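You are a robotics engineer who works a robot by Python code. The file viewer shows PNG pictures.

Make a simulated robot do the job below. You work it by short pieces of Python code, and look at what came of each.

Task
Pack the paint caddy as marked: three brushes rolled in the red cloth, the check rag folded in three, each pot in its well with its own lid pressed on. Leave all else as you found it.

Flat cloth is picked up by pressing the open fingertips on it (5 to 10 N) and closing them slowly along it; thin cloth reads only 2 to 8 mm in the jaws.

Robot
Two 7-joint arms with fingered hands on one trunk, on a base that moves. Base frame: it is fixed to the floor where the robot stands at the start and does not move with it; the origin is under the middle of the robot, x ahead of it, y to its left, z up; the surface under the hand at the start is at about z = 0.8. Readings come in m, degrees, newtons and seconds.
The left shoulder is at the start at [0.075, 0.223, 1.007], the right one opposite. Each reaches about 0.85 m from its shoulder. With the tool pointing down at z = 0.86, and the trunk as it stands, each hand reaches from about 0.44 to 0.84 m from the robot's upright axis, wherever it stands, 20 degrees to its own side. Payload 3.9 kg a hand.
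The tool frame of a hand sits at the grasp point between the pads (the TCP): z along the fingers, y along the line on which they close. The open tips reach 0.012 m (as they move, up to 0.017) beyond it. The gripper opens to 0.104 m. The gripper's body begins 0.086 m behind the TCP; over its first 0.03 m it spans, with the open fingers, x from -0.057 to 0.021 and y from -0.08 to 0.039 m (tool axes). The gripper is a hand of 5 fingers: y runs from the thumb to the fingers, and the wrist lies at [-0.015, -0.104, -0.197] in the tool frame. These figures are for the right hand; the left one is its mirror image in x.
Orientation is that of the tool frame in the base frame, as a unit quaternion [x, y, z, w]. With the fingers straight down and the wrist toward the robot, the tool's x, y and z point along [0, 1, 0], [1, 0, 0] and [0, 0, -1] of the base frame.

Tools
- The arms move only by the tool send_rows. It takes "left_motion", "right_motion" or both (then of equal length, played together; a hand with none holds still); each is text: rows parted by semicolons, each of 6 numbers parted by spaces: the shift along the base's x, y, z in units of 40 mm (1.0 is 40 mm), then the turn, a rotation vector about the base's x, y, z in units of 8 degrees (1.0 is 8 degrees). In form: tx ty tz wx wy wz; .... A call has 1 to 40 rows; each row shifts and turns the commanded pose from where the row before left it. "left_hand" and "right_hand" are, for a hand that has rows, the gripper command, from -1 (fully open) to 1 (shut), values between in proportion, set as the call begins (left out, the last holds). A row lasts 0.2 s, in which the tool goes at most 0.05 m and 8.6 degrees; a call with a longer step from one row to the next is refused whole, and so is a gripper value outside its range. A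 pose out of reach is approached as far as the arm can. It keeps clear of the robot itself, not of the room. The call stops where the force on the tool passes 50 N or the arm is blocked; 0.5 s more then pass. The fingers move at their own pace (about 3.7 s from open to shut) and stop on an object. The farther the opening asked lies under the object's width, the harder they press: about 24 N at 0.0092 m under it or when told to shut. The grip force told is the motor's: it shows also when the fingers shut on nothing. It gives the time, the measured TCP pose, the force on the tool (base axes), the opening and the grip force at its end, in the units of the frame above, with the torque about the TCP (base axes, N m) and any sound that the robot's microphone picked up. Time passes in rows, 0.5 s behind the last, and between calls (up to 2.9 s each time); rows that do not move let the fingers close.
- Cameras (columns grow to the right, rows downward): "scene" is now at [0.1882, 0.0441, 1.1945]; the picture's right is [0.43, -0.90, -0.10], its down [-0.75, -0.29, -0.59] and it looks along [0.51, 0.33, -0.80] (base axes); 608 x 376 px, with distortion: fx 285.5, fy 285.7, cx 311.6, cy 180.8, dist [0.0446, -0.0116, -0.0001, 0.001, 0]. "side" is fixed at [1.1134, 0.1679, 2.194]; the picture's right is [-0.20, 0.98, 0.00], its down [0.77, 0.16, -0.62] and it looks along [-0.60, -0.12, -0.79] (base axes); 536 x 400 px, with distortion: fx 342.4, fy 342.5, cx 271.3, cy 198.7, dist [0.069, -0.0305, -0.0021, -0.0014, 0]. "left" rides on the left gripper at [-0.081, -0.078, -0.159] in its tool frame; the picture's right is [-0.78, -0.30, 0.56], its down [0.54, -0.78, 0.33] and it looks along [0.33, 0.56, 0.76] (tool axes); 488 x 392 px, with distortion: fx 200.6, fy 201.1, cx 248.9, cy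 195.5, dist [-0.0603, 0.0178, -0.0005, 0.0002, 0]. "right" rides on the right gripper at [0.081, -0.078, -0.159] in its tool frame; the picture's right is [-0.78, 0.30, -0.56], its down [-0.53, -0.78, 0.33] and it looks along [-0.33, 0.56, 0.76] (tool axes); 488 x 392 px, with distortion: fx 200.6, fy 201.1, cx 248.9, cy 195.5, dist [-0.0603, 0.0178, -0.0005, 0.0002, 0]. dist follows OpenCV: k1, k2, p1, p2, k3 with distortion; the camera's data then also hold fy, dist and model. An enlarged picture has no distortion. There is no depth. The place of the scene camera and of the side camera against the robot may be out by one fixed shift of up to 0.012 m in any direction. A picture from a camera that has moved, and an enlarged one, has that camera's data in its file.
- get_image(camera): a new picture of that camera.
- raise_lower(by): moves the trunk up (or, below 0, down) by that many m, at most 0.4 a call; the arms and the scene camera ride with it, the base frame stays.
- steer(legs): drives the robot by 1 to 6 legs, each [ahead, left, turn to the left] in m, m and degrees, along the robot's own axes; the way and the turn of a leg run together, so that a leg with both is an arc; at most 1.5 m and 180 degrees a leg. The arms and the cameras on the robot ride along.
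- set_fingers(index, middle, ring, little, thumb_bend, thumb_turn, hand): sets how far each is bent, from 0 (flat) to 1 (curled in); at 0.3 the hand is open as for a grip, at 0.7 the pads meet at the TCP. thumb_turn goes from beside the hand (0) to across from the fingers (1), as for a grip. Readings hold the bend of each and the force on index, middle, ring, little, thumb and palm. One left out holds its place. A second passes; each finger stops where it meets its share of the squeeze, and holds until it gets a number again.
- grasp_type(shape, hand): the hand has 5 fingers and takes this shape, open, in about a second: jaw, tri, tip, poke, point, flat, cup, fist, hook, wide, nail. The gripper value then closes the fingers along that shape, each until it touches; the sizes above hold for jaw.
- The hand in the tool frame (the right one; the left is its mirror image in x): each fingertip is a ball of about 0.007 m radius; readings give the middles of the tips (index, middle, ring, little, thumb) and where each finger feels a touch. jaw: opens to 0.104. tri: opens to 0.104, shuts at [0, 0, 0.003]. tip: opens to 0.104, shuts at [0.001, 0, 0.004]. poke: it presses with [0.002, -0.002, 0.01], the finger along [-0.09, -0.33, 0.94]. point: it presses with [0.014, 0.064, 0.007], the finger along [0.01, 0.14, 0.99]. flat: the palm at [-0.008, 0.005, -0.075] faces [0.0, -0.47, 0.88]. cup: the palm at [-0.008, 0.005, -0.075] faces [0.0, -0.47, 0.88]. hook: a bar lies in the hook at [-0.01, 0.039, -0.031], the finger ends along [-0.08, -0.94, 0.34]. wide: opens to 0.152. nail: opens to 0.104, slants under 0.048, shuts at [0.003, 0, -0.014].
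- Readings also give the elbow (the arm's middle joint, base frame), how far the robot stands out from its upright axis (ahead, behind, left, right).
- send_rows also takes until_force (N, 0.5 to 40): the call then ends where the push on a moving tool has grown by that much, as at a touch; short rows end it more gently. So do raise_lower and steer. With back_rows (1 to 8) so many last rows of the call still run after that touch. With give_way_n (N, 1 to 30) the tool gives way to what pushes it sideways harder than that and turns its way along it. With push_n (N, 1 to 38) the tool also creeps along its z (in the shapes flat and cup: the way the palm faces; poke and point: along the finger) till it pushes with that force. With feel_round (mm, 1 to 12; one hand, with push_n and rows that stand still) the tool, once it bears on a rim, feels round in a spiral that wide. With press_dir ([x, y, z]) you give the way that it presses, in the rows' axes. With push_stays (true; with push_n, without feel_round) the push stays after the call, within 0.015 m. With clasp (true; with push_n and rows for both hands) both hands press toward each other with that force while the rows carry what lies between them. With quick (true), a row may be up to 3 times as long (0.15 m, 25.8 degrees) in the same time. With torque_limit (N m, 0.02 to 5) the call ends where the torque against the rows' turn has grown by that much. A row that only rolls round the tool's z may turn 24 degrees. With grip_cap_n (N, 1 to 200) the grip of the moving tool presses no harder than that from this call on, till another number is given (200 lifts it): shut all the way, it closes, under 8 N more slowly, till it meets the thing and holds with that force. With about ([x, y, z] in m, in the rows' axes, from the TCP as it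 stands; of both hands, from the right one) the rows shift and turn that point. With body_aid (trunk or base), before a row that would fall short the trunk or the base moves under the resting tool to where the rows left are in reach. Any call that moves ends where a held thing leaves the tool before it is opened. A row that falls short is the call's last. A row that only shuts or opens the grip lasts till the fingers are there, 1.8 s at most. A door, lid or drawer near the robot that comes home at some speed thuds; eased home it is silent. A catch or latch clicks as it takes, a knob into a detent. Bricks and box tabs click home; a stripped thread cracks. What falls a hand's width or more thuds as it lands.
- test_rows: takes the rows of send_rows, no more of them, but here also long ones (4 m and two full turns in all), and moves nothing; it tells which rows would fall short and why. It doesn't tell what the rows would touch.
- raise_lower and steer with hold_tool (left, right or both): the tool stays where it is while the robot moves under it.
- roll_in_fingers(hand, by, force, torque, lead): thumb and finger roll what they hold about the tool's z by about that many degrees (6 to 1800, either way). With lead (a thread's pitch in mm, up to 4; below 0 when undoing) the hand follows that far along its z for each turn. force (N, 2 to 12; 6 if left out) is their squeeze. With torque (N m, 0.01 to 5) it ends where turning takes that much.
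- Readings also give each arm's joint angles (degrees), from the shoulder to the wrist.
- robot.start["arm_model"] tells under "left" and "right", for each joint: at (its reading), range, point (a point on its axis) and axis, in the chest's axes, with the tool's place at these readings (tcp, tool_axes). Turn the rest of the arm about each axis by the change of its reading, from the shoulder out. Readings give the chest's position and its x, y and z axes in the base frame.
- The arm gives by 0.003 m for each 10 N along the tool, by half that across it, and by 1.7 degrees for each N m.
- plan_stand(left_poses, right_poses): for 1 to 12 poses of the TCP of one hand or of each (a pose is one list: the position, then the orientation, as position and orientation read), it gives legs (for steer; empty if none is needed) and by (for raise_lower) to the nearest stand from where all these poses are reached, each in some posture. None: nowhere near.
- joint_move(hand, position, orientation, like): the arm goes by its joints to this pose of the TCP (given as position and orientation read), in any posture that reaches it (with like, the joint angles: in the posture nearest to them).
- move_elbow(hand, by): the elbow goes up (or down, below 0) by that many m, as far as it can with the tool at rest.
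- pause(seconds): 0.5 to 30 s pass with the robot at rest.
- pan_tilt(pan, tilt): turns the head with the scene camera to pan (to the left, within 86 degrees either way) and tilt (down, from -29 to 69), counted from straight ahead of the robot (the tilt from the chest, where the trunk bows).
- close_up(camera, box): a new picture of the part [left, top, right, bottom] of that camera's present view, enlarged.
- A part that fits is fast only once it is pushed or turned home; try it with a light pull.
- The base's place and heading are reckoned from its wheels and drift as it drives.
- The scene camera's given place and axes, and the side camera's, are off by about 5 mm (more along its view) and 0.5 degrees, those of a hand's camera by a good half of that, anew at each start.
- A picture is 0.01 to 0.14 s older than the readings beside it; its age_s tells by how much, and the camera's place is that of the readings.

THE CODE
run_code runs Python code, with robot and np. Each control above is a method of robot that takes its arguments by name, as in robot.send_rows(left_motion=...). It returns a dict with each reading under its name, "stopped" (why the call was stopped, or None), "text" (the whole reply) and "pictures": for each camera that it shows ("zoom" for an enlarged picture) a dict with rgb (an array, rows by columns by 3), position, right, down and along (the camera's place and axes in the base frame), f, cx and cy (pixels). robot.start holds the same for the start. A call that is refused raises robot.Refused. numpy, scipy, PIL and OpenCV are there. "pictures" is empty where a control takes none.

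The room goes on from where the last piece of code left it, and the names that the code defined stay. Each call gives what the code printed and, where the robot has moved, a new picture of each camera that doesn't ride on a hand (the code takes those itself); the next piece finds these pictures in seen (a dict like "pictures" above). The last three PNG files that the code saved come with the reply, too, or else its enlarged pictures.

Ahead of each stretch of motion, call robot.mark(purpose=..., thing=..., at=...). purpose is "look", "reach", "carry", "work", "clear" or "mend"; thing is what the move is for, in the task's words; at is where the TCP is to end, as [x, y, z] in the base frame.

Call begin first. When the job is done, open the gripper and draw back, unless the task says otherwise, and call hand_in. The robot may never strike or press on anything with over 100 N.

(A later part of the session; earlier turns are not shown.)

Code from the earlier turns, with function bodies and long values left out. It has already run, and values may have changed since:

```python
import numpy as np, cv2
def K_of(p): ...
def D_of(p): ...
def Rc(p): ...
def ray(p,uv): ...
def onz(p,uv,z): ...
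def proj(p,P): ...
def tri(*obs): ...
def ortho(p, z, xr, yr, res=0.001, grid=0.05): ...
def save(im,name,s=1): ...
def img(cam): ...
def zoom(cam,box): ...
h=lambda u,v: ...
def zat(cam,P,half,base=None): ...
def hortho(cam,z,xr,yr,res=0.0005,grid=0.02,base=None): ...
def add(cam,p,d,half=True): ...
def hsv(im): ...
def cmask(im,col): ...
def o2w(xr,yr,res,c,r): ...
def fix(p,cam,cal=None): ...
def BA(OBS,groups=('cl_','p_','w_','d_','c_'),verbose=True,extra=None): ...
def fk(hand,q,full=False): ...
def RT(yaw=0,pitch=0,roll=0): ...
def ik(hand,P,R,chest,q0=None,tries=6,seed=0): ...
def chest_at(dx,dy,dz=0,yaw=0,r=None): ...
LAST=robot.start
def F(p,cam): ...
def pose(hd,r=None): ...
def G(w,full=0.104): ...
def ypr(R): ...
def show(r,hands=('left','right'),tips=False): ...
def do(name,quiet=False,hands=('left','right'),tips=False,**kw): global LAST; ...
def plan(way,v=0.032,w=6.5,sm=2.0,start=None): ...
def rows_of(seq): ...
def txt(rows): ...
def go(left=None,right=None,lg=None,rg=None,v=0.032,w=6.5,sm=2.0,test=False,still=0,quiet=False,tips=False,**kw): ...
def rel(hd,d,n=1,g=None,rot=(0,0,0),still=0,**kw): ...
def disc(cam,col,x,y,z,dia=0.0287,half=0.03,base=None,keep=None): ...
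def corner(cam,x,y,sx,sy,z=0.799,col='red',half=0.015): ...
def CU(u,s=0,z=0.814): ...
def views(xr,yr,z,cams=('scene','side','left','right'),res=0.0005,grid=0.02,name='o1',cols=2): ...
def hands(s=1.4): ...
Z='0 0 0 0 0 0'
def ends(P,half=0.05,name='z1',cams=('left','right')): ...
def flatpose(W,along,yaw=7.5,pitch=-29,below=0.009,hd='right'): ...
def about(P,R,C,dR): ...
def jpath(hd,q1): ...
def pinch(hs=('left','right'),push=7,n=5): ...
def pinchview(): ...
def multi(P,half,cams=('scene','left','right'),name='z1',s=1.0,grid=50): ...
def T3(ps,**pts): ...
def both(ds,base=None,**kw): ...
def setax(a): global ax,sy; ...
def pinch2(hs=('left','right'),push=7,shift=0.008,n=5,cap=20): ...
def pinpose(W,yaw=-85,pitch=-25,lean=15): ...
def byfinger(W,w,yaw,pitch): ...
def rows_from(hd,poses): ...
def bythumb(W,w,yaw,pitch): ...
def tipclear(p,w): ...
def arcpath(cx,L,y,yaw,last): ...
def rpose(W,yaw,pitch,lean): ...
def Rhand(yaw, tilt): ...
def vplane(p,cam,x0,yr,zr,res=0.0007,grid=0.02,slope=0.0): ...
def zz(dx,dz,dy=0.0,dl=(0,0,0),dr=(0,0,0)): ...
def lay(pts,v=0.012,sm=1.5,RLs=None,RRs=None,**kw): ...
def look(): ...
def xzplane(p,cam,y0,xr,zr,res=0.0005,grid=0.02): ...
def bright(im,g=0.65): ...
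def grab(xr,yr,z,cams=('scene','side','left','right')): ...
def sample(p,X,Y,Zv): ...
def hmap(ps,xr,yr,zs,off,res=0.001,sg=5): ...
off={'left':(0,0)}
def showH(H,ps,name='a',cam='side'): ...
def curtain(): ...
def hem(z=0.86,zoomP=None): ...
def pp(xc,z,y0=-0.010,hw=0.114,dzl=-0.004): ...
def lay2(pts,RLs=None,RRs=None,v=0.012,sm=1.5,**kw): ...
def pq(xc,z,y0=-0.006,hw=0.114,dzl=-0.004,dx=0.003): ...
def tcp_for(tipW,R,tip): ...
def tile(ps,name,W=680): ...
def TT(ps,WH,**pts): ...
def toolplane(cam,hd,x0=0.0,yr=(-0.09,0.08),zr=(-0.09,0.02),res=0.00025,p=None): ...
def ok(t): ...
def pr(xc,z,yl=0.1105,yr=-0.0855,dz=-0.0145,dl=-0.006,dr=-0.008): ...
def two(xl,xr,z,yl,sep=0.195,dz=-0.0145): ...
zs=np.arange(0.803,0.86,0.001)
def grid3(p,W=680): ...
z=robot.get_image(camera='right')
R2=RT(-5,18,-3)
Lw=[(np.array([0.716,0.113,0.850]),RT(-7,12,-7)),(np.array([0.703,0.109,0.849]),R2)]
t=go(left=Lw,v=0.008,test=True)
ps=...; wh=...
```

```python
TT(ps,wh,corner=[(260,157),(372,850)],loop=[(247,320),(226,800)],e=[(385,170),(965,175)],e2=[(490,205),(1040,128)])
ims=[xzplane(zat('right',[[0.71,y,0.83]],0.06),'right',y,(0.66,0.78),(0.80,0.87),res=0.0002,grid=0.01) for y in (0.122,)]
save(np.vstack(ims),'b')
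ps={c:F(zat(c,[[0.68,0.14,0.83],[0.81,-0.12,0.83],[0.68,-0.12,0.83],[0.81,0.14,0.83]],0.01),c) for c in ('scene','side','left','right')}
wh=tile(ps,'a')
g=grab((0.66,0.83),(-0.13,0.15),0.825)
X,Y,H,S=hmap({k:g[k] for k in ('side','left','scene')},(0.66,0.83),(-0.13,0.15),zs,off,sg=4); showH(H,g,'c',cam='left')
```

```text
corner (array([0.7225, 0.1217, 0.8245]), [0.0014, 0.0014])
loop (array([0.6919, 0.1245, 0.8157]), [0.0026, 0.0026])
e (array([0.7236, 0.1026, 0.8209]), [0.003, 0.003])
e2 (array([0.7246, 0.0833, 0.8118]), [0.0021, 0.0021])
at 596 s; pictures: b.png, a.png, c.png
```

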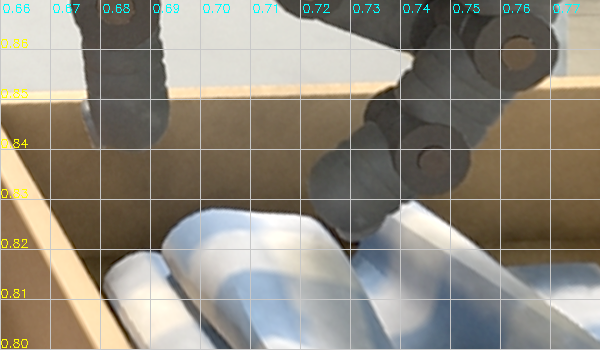

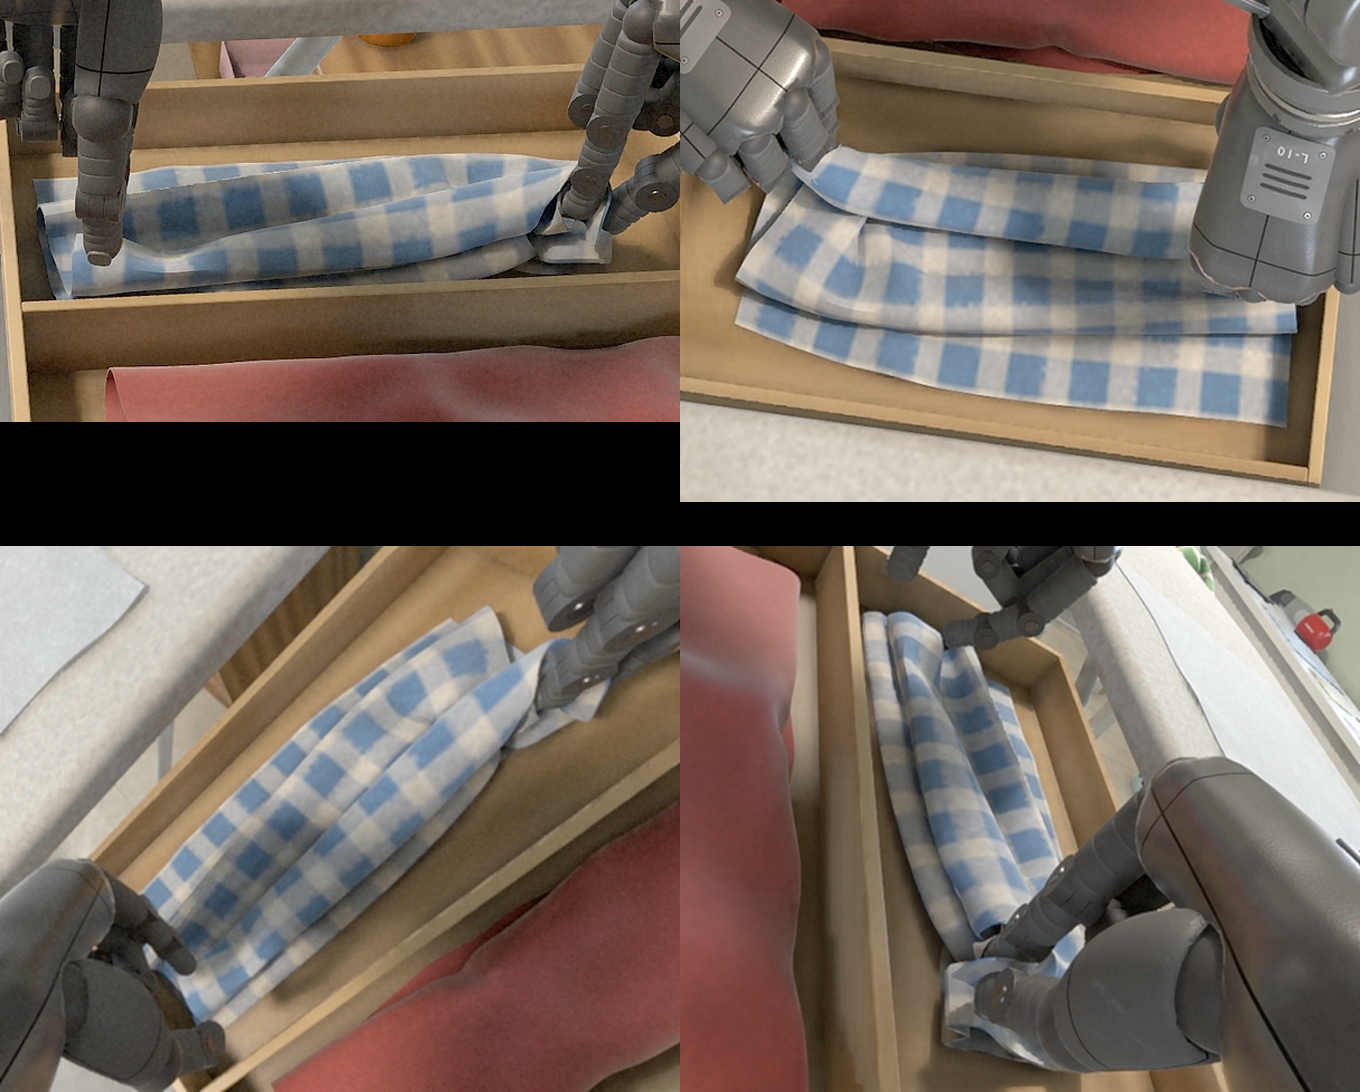

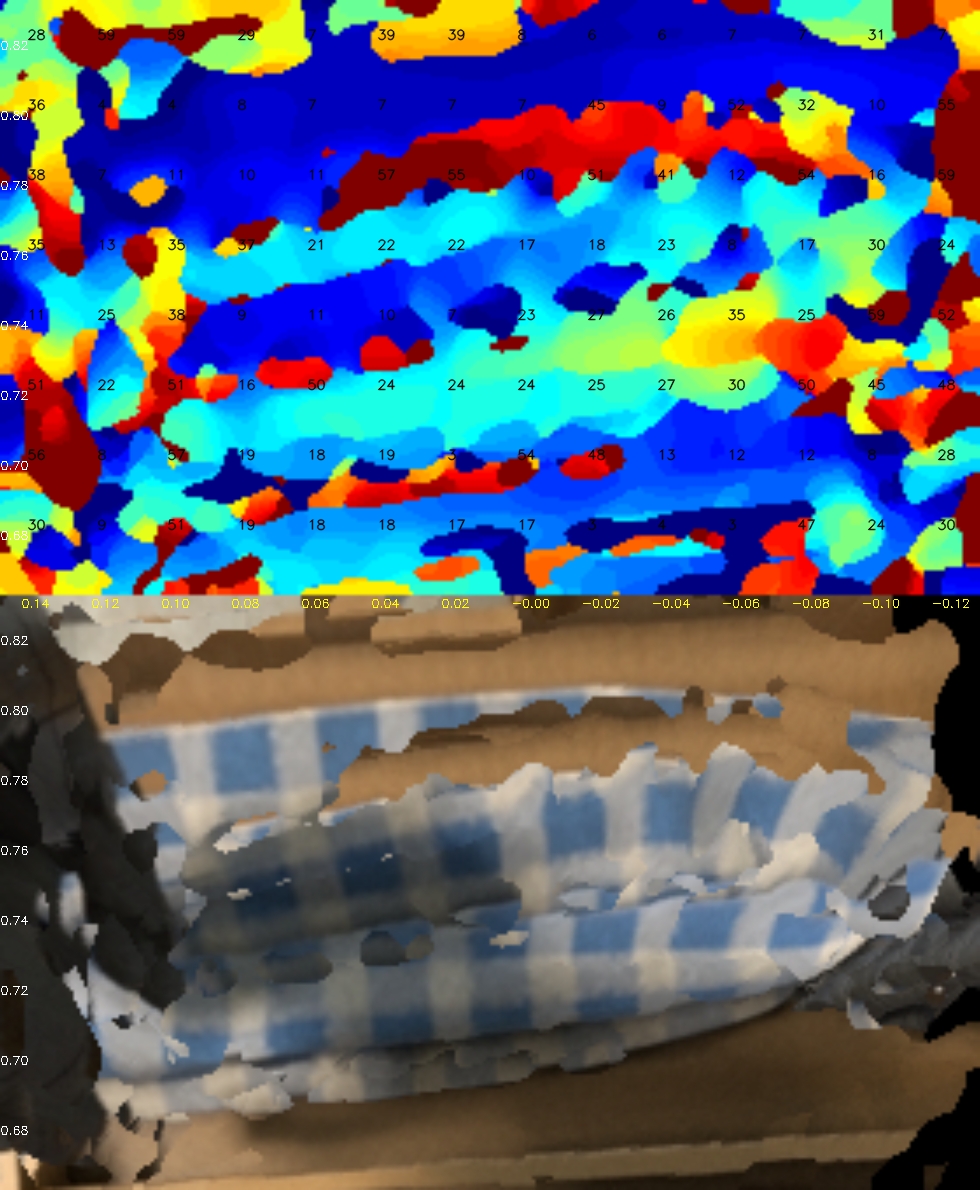

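```python
R3=RT(-3,22,-3); ti=np.array([0.0002,0.0209,0.0043])
W=[(0.742,0.111,0.834),(0.743,0.111,0.8185),(0.725,0.111,0.8195),(0.709,0.111,0.827)]
Lw=[(np.array(w)-R3.apply(ti),R3) for w in W]
print([np.round(p+R3.apply([0,-0.0225,0.0026]),4) for p,_ in Lw])
t=go(left=Lw,v=0.008,test=True)
if 'every row is in reach' in str(t):
    robot.mark(purpose='mend',thing='check rag',at=Lw[-1][0].tolist())
    r=go(left=Lw,v=[0.009,0.006,0.005,0.005],w=5,sm=0.8,still=2,tips=True)
    P,R=pose('left'); print(np.round(P+R.apply(LAST['left_fingertips']),4).tolist(), LAST['left_shape'])
    ps={c:F(zat(c,[[0.705,0.108,0.835]],0.04),c) for c in ('scene','left','right')}
    wh=tile(ps,'a',W=660)
    save(xzplane(zat('right',[[0.71,0.118,0.83]],0.06),'right',0.118,(0.65,0.78),(0.80,0.87),res=0.0002,grid=0.01),'b')
```

```text
[array([0.7024, 0.113 , 0.8518]), array([0.7034, 0.113 , 0.8363]), array([0.6854, 0.113 , 0.8373]), array([0.6694, 0.113 , 0.8448])]
12 rows: left hand would fall short: row 5 (row 5: the arm is stretched; short by 0.007 m and 1.0 degrees; another posture of the arm reaches the last pose; with body_aid the robot looks for a place from which the rows are in reach)
left fingertips at the last pose, as now bent (base frame): [[0.71, 0.111, 0.828], [0.707, 0.123, 0.883], [0.706, 0.139, 0.892], [0.708, 0.15, 0.898], [0.67, 0.113, 0.844]]
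at 596 s; pictures: scene, side
```

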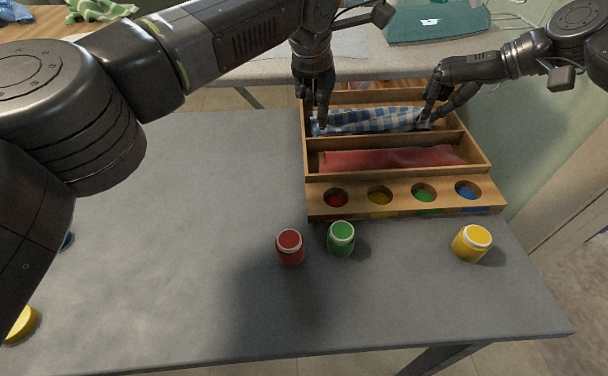

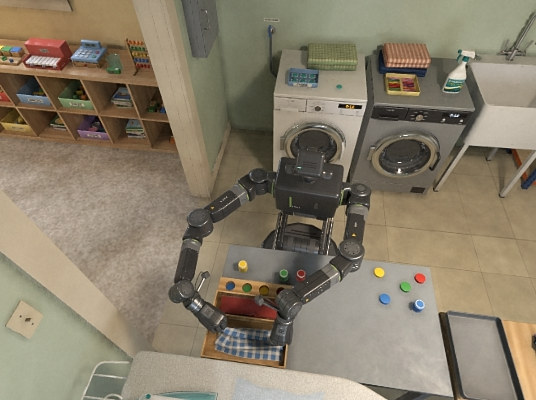

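```python
Rs=[RT(-4,13,-3),RT(-4,12,-3),RT(-4,16,-3),RT(-4,22,-3)]
Lw=[(np.array(w)-R.apply(ti),R) for w,R in zip(W,Rs)]
print([np.round(p+R.apply([0,-0.0225,0.0026]),4) for p,R in Lw])
t=go(left=Lw,v=0.008,test=True)
if 'every row is in reach' in str(t):
    robot.mark(purpose='mend',thing='check rag',at=Lw[-1][0].tolist())
    r=go(left=Lw,v=[0.009,0.006,0.005,0.005],w=5,sm=0.8,still=2,tips=True)
    P,R=pose('left'); print(np.round(P+R.apply(LAST['left_fingertips']),4).tolist(), LAST['left_shape'])
    ps={c:F(zat(c,[[0.705,0.108,0.835]],0.04),c) for c in ('scene','left','right')}
    wh=tile(ps,'a',W=660)
    save(xzplane(zat('right',[[0.71,0.118,0.83]],0.06),'right',0.118,(0.65,0.78),(0.80,0.87),res=0.0002,grid=0.01),'b')
```

```text
[array([0.7002, 0.1138, 0.8454]), array([0.701 , 0.1138, 0.8292]), array([0.6838, 0.1138, 0.8331]), array([0.6695, 0.1137, 0.8448])]
12 rows: every row is in reach
left fingertips at the last pose, as now bent (base frame): [[0.71, 0.111, 0.828], [0.707, 0.123, 0.883], [0.707, 0.139, 0.892], [0.709, 0.15, 0.898], [0.67, 0.114, 0.845]]
t 599.7 stopped: None | base [0.0268, 0.1315, 0.0] chest z 1.0124
  left [0.6914 0.1116 0.8394] [-3.6 22.  -2.8] F [0.2, -0.3, -0.1] open 0.0304 grip 0.0 ff [0.0, 0.0, 0.0, 0.0, 0.0, 0.1] q [110, -1, -93, 41, 89, -80, 41]
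    tips [[-0.001, 0.0205, 0.0038], [0.0083, -0.0041, -0.047], [0.024, -0.0069, -0.0547], [0.0364, -0.0086, -0.0624], [0.0001, -0.0225, 0.0026]] [0.59, 0.93, 0.95, 0.96, 0.58, 1.0]
  note: ["left joints allow a turn about the tool's z of: [50.0, -30.0]"]
[[0.7089, 0.1093, 0.8282], [0.7057, 0.1213, 0.8841], [0.7067, 0.1373, 0.8916], [0.7086, 0.15, 0.8988], [0.6696, 0.1129, 0.8454]] tip
at 600 s; pictures: scene, side, a.png, b.png
```

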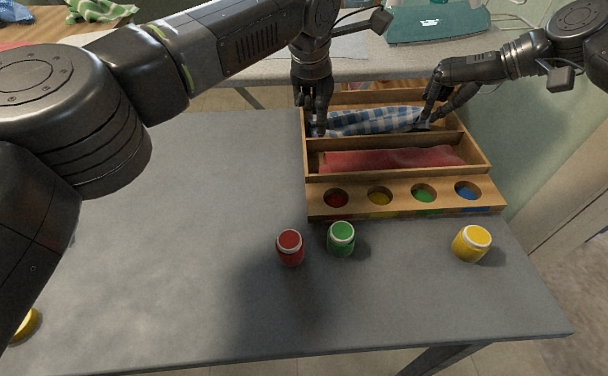

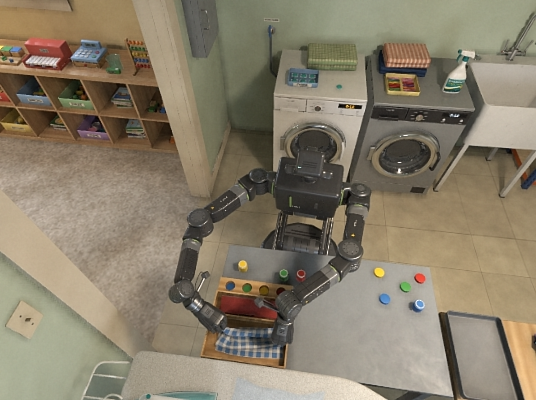

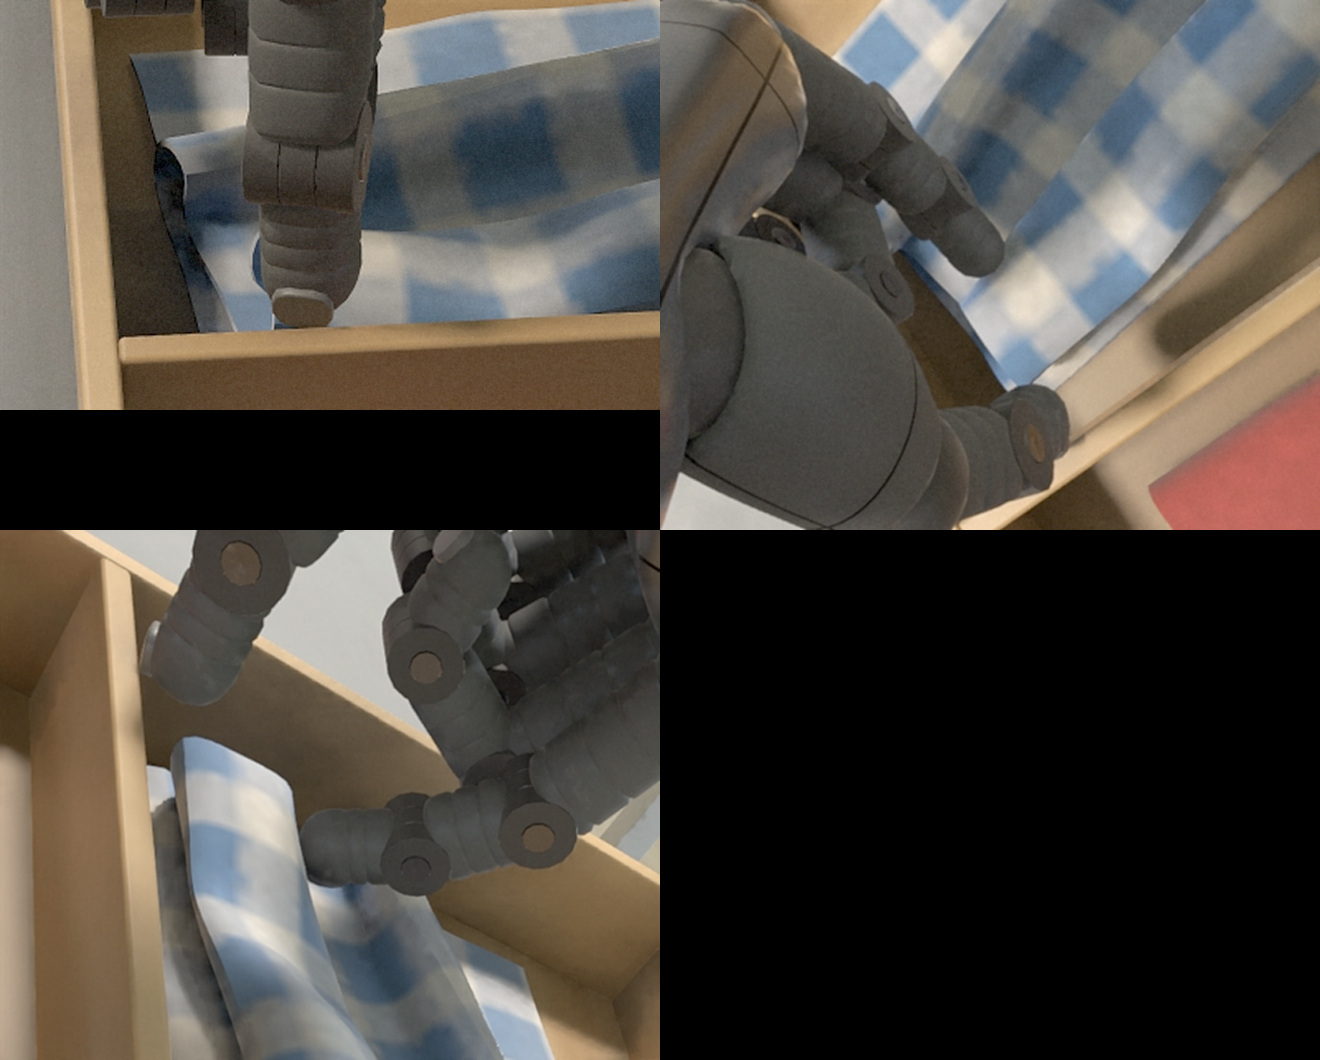

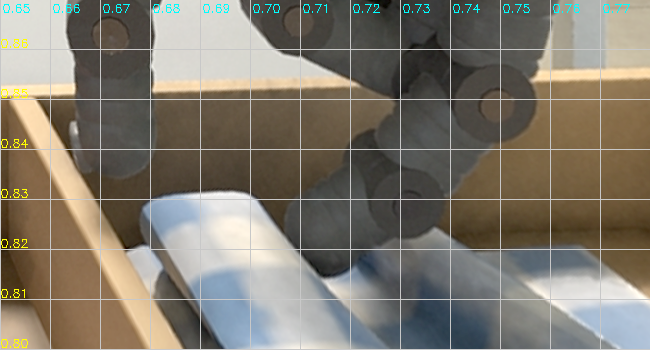

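```python
R4=RT(-4,20,-3); tt=np.array([0.0001,-0.0225,0.0026])
Pa=np.array([0.678,0.112,0.8365])-R4.apply(tt); print(Pa,Pa+R4.apply(ti))
Pb=np.array([0.679,0.112,0.8355])-R4.apply([0,-0.008,0.003]); print(Pb)
robot.mark(purpose='mend',thing='check rag',at=Pb.tolist())
r=go(left=[(Pa,R4)],v=0.005,sm=0.8)
r=go(left=[(Pb,R4)],v=0.003,sm=0.5,lg=1,grip_cap_n=12,still=3,tips=True)
ps={c:F(zat(c,[[0.695,0.108,0.835]],0.04),c) for c in ('scene','left','right')}
wh=tile(ps,'a',W=660)
```

```text
[0.69998176 0.11049918 0.83124932] [0.71810307 0.10920664 0.82005612]
[0.68753234 0.11156075 0.83557905]
t 600.9 stopped: None | base [0.0268, 0.1315, 0.0] chest z 1.0124
  left [0.7003 0.1111 0.8306] [-4.  20.  -2.8] F [0.3, -0.3, 0.1] open 0.0302 grip 0.0 ff [0.1, 0.1, 0.0, 0.0, 0.0, 0.1] q [110, -1, -93, 41, 87, -78, 41]
  note: ["left joints allow a turn about the tool's z of: [50.0, -30.0]"]
t 603.2 stopped: None | base [0.0268, 0.1315, 0.0] chest z 1.0124
  left [0.6873 0.1116 0.8358] [-4.1 19.9 -3.3] F [0.2, -0.5, -0.3] open 0.0 grip 9.0 ff [0.0, 0.1, 0.1, 0.0, 0.0, 0.0] q [110, 2, -93, 48, 87, -78, 45]
    tips [[-0.0006, 0.0044, 0.0036], [0.0083, -0.0041, -0.047], [0.024, -0.0069, -0.0547], [0.0364, -0.0086, -0.0624], [-0.0001, -0.0052, 0.0047]] [0.69, 0.93, 0.95, 0.96, 0.7, 1.0]
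  note: ["left joints allow a turn about the tool's z of: [60.0, -30.0]"]
at 603 s; pictures: scene, side, a.png
```

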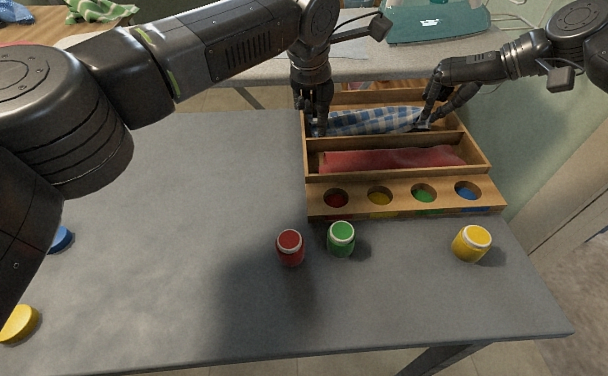

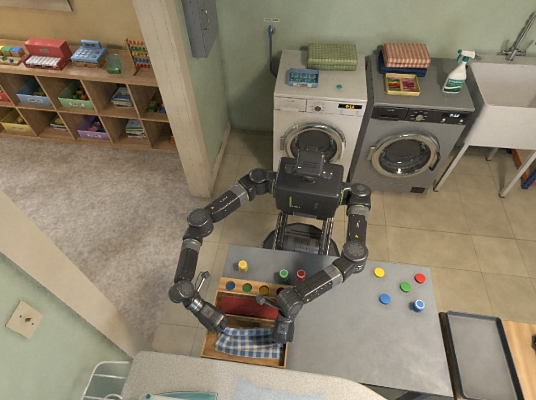

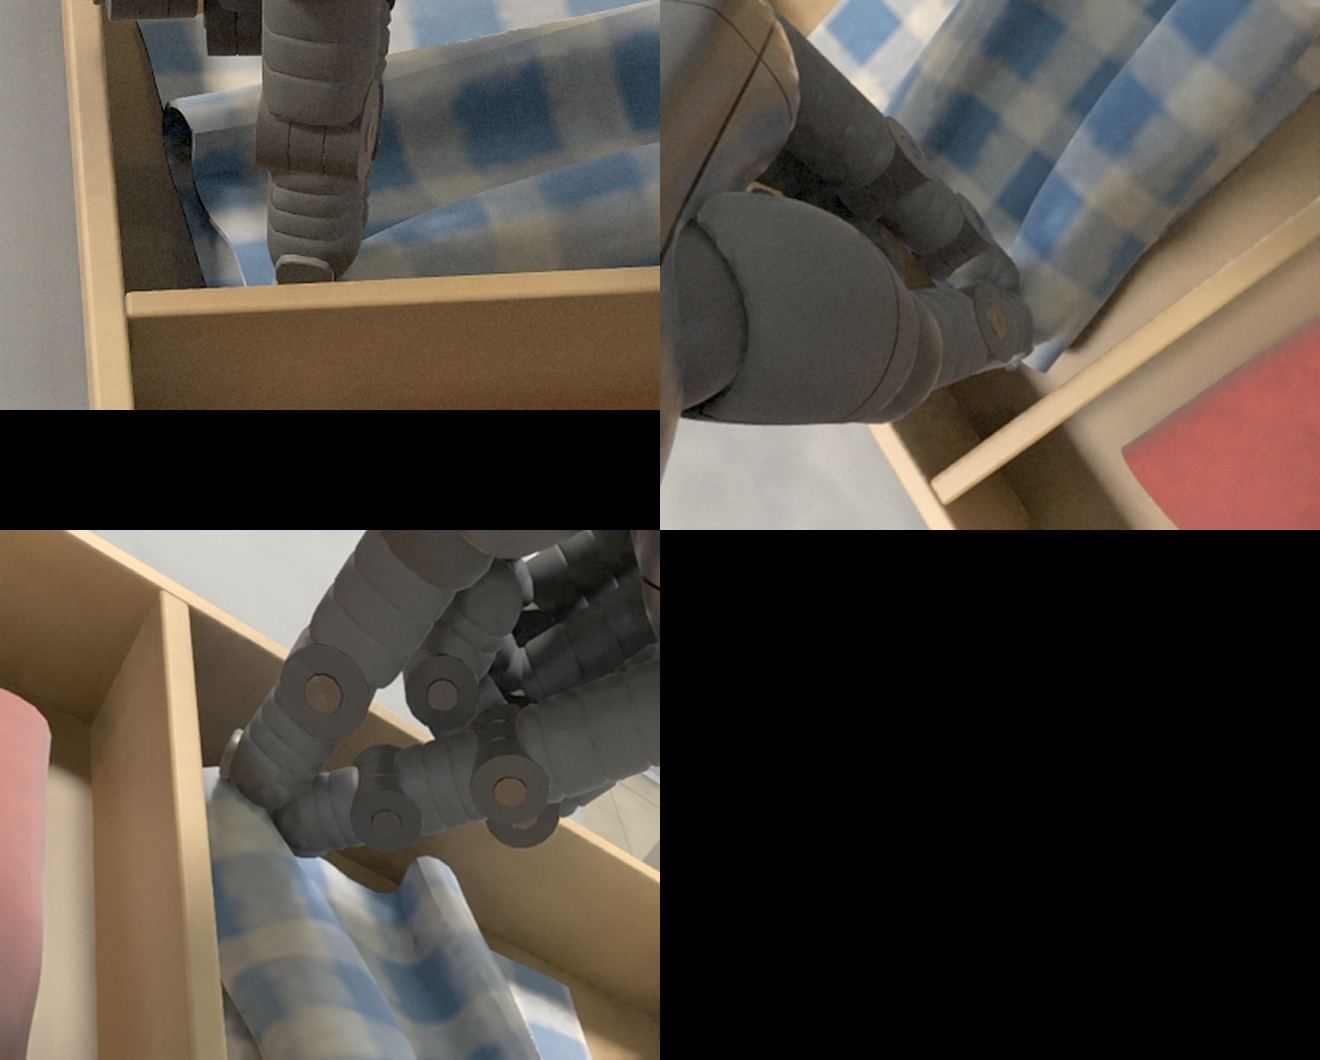

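```python
robot.mark(purpose='mend',thing='check rag',at=[0.702,0.111,0.853])
r=go(left=[(np.array([0.702,0.111,0.853]),RT(-4,10,-3))],v=0.007,sm=0.8,still=1,tips=True)
ps={c:F(zat(c,[[0.705,0.108,0.84]],0.045),c) for c in ('scene','left','right')}
wh=tile(ps,'a',W=660)
```

```text
t 605.0 stopped: None | base [0.0268, 0.1315, 0.0] chest z 1.0131
  left [0.702  0.1114 0.8538] [-3.9  9.9 -2.7] F [-0.1, 0.0, -0.2] open 0.0 grip 3.4 ff [0.1, 0.0, 0.1, 0.0, 0.0, 0.1] q [113, 6, -96, 58, 82, -71, 52]
    tips [[-0.0027, 0.005, 0.0036], [0.0091, -0.0032, -0.0563], [0.0249, -0.0046, -0.0628], [0.0366, -0.0059, -0.0686], [0.0011, -0.0058, 0.0018]] [0.7, 0.99, 1.0, 1.0, 0.71, 1.0]
  note: ["left joints allow a turn about the tool's z of: [70.0, -50.0]"]
at 605 s; pictures: scene, side, a.png
```

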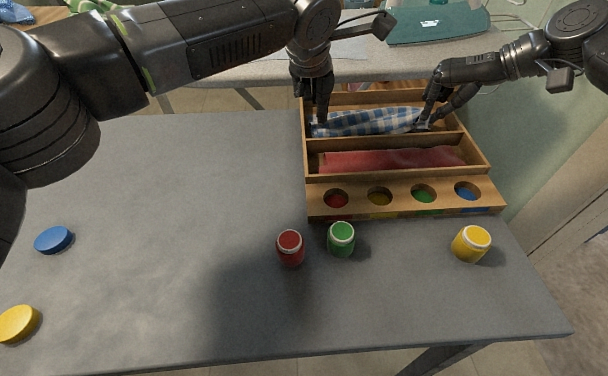

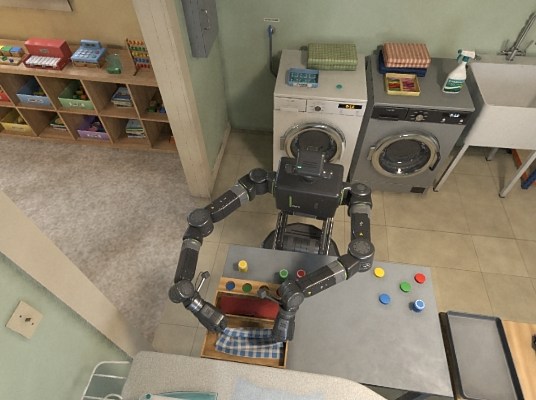

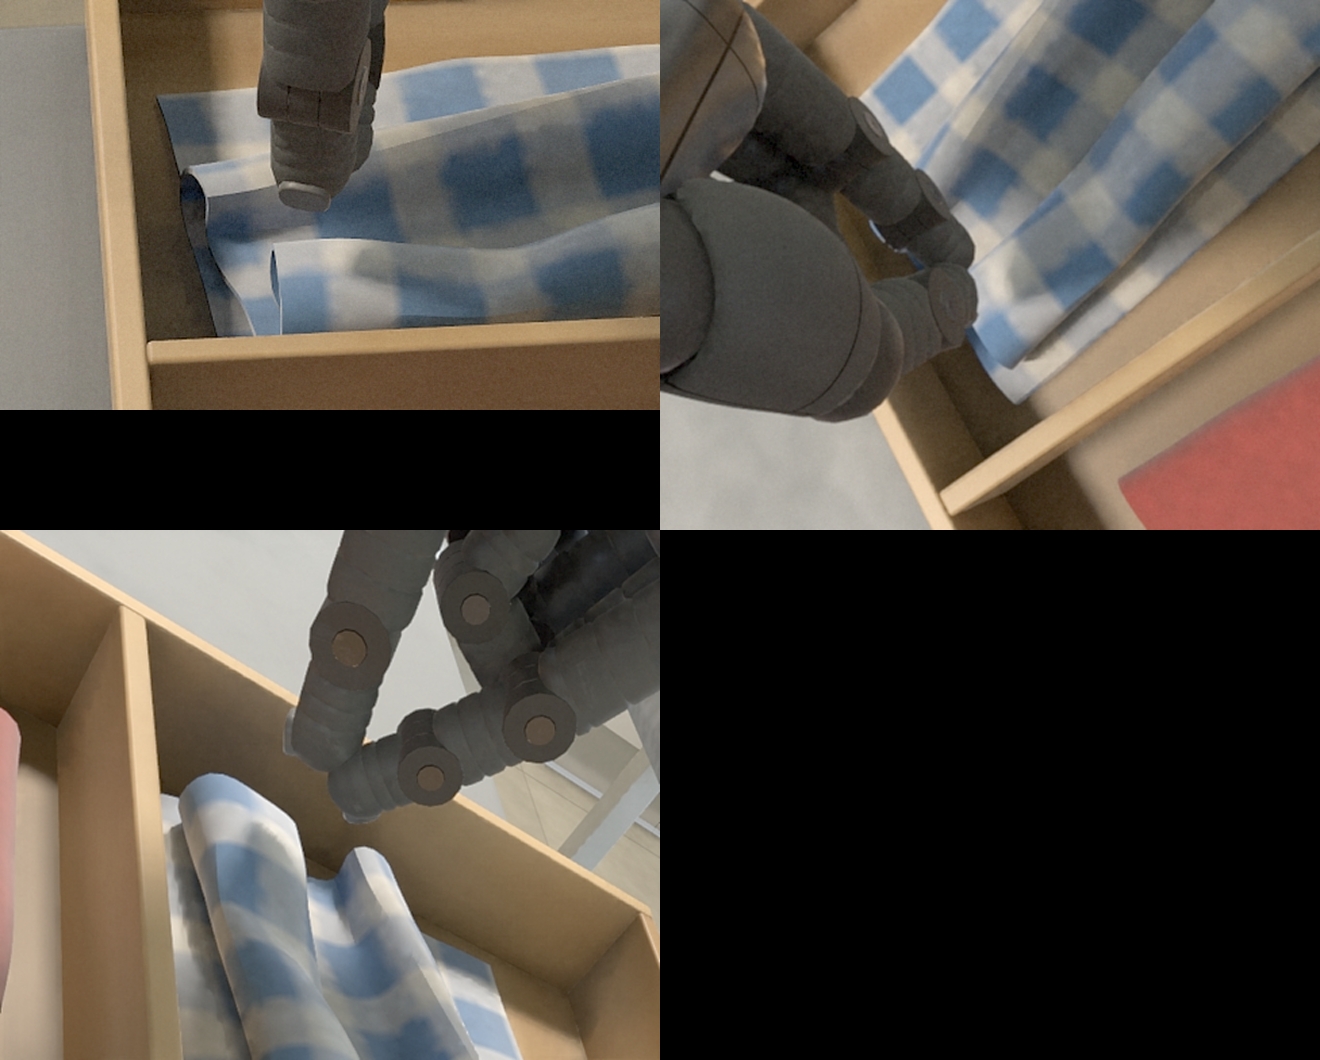

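```python
TT(ps,wh,ridge=[(275,243),(297,822)],loop=[(1012,366),(183,790)],f2=[(195,170),(358,848)],hem=[(157,97),(490,965)],f1=[(1018,404),(168,797)])
save(xzplane(zat('right',[[0.71,0.118,0.83]],0.06),'right',0.118,(0.65,0.78),(0.80,0.87),res=0.0002,grid=0.01),'b')
views((0.65,0.83),(-0.14,0.16),0.824,cams=('side','left'),cols=1,res=0.0003)
```

```text
ridge (array([0.7048, 0.1211, 0.8257]), [0.0018, 0.0018])
loop (array([0.6791, 0.1177, 0.822 ]), [0.0006, 0.0006])
f2 (array([0.7276, 0.1361, 0.8226]), [0.0008, 0.0008])
hem (array([0.7802, 0.1449, 0.8053]), [0.0018, 0.0018])
f1 (array([0.6744, 0.1221, 0.8168]), [0.0043, 0.0043])
at 605 s; pictures: b.png, o1.png
```

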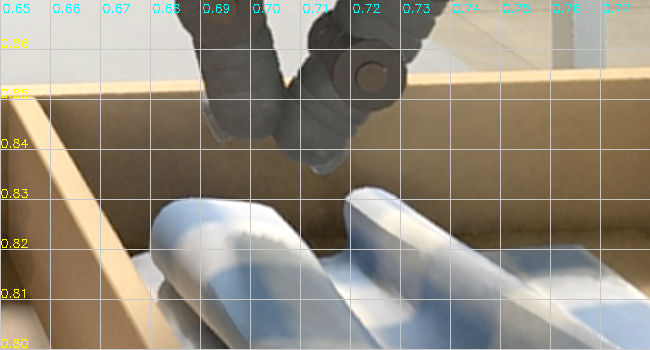

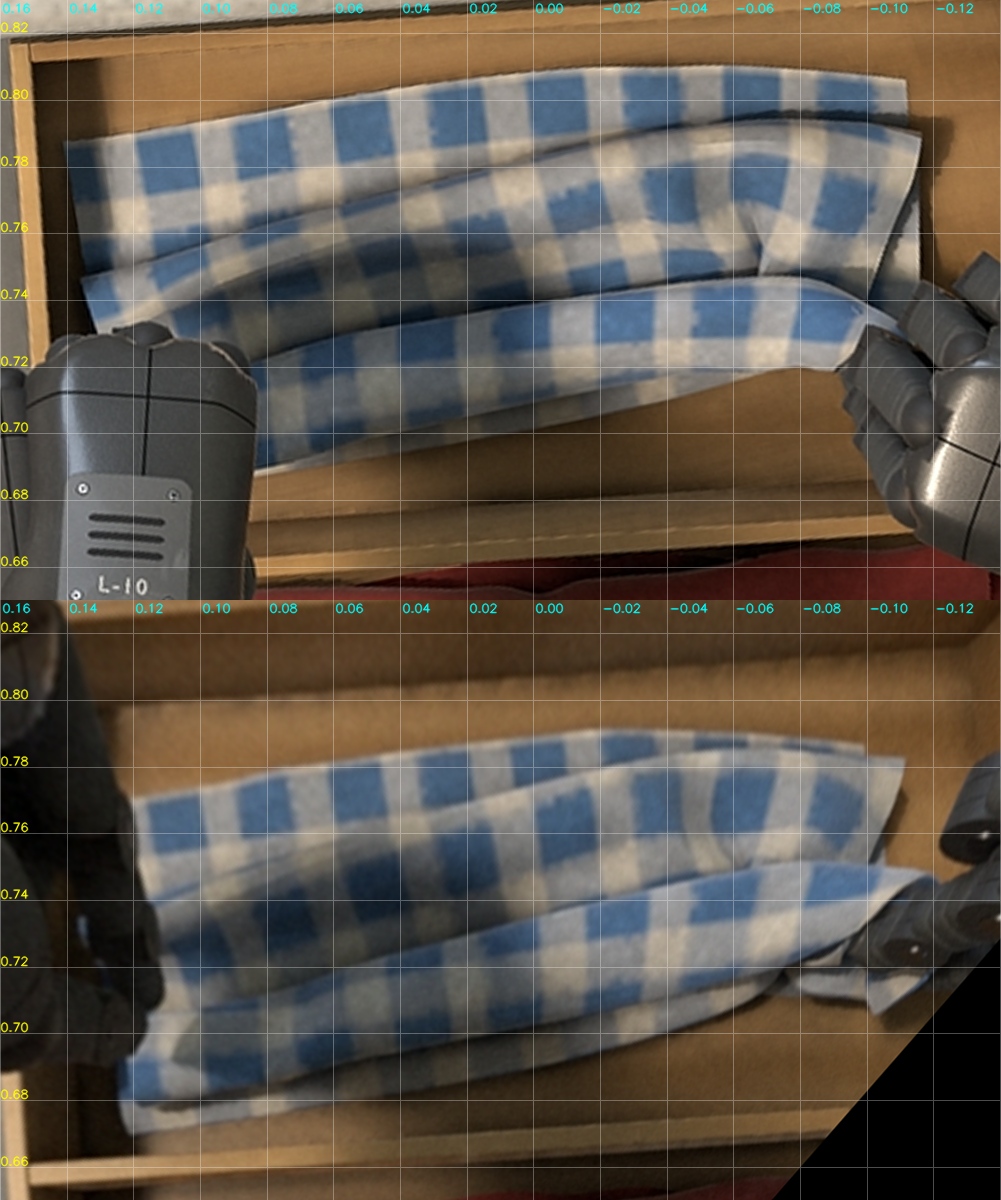

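```python
R5=RT(0,1,-3)
Pc=np.array([0.699,0.104,0.8258])
robot.mark(purpose='mend',thing='check rag',at=Pc.tolist())
r=go(left=[(np.array([0.700,0.105,0.848]),R5)],v=0.005,w=3,sm=0.8,lg=G(0.029),still=2,tips=True)
r=go(left=[(Pc,R5)],v=0.006,sm=0.8,still=0,tips=True)
P,R=pose('left'); print(np.round(P+R.apply(LAST['left_fingertips']),4).tolist())
ps={c:F(zat(c,[[0.70,0.105,0.83]],0.04),c) for c in ('scene','left','right')}
wh=tile(ps,'a',W=660)
```

```text
t 606.7 stopped: None | base [0.0268, 0.1315, 0.0] chest z 1.0131
  left [0.7003 0.1054 0.8476] [-0.2  0.9 -3.2] F [0.1, 0.1, 0.1] open 0.0307 grip 0.1 ff [0.1, 0.0, 0.1, 0.0, 0.0, 0.1] q [114, 9, -99, 70, 71, -67, 68]
    tips [[-0.0004, 0.0227, 0.0041], [0.0075, -0.0027, -0.0467], [0.0253, -0.0077, -0.0567], [0.0368, -0.0079, -0.0619], [-0.0002, -0.0228, 0.0039]] [0.57, 0.93, 0.95, 0.96, 0.58, 1.0]
  note: ["left joints allow a turn about the tool's z of: [90.0, -60.0]"]
t 608.3 stopped: None | base [0.0269, 0.1315, 0.0] chest z 1.0133
  left [0.699  0.1038 0.8287] [-0.2  1.  -3.2] F [1.6, -0.1, 4.7] open 0.0295 grip 0.2 ff [0.1, 0.0, 0.1, 0.0, 4.3, 0.1] q [112, 9, -100, 70, 69, -66, 70]
    tips [[0.0004, 0.0212, 0.0041], [0.0075, -0.0027, -0.0467], [0.0253, -0.0077, -0.0567], [0.0368, -0.0079, -0.0619], [0.0001, -0.021, 0.003]] [0.58, 0.93, 0.95, 0.96, 0.59, 1.0]
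  note: ["left joints allow a turn about the tool's z of: [90.0, -60.0]"]
[[0.7201, 0.1039, 0.8242], [0.6972, 0.1139, 0.875], [0.6924, 0.1322, 0.8841], [0.6923, 0.144, 0.8886], [0.6779, 0.1038, 0.8261]]
at 608 s; pictures: scene, side, a.png
```

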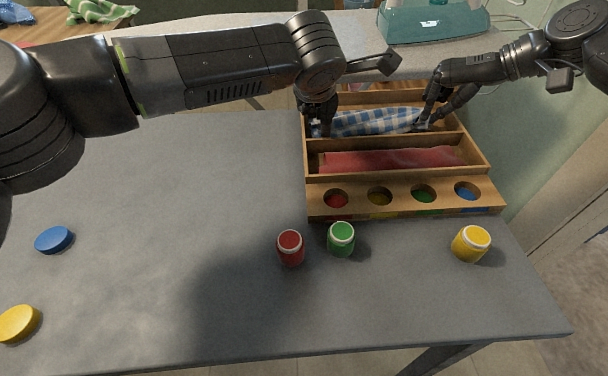

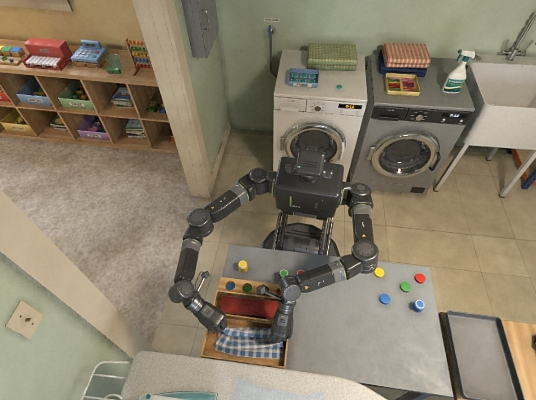

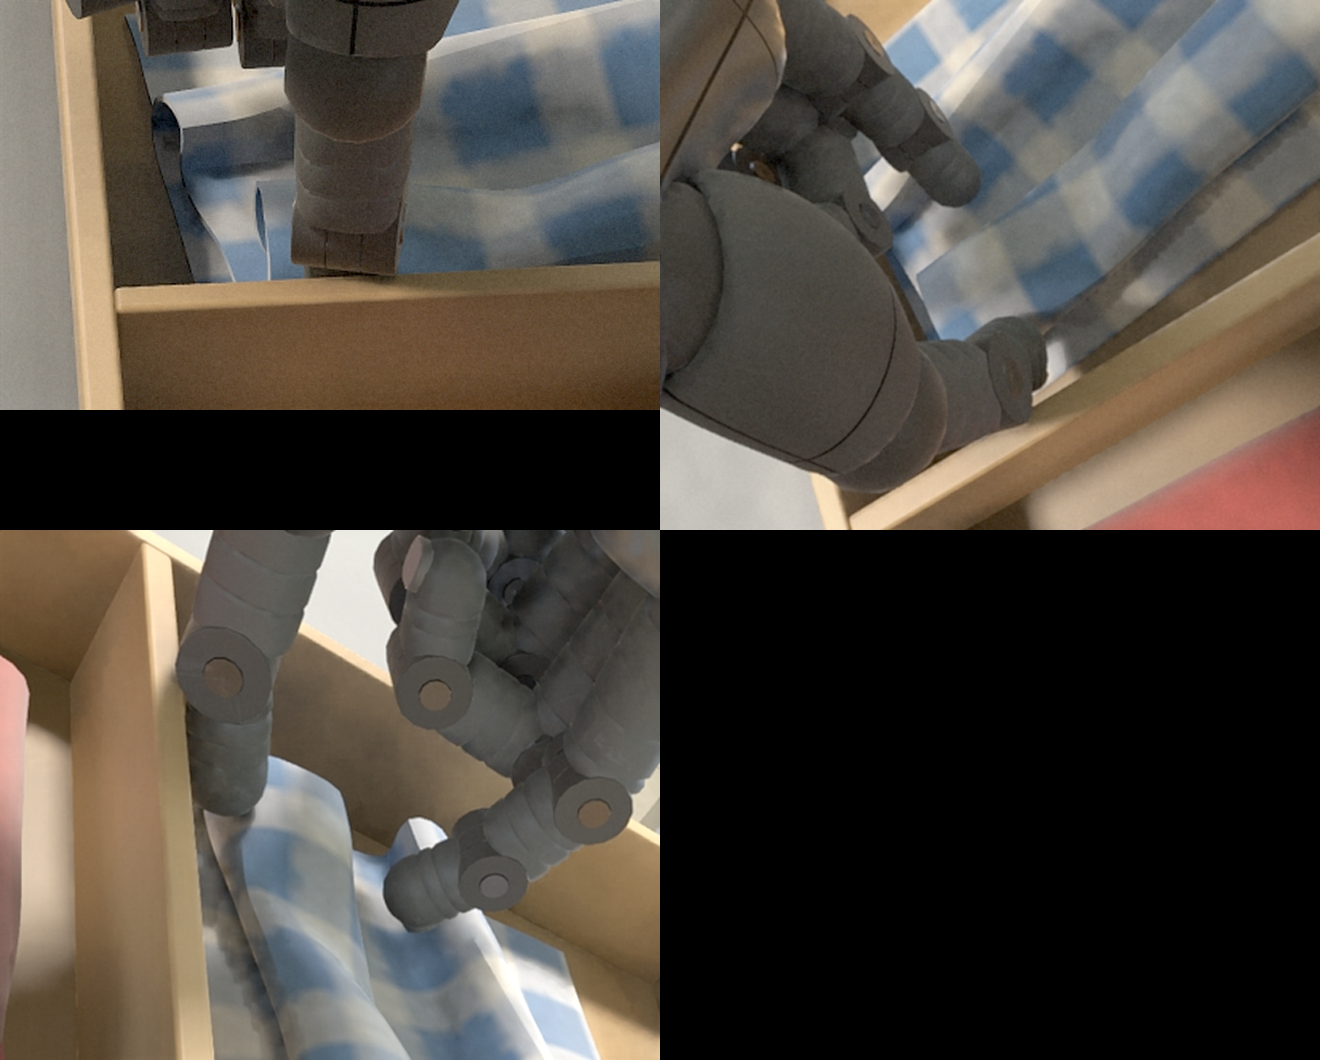

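```python
r=do('send_rows',hands=['left'],tips=True,left_motion=';'.join(['0.05 0 0 0 0 0']*2+[Z]*6),left_hand=1,grip_cap_n=16)
P,R=pose('left'); print(np.round(P+R.apply(LAST['left_fingertips']),4).tolist())
ps={c:F(zat(c,[[0.70,0.105,0.83]],0.04),c) for c in ('scene','left','right')}
wh=tile(ps,'a',W=660)
```

```text
t 610.4 stopped: None | base [0.0268, 0.1315, 0.0] chest z 1.0139
  left [0.7027 0.1037 0.8264] [-0.   1.2 -3. ] F [-0.3, -0.2, 0.9] open 0.0 grip 16.0 ff [0.0, 0.0, 0.1, 0.0, 0.1, 0.0] q [112, 8, -101, 69, 70, -65, 69]
    tips [[-0.0022, 0.0042, 0.0035], [0.0079, -0.0033, -0.0513], [0.0233, -0.0072, -0.0598], [0.0364, -0.0088, -0.0661], [0.0004, -0.0086, 0.0037]] [0.68, 0.96, 0.98, 0.99, 0.7, 1.0]
  note: ["left joints allow a turn about the tool's z of: [90.0, -60.0]"]
[[0.7068, 0.1013, 0.8229], [0.7005, 0.1143, 0.8773], [0.6968, 0.1301, 0.885], [0.6953, 0.1435, 0.8907], [0.694, 0.1039, 0.8229]]
at 610 s; pictures: scene, side, a.png
```

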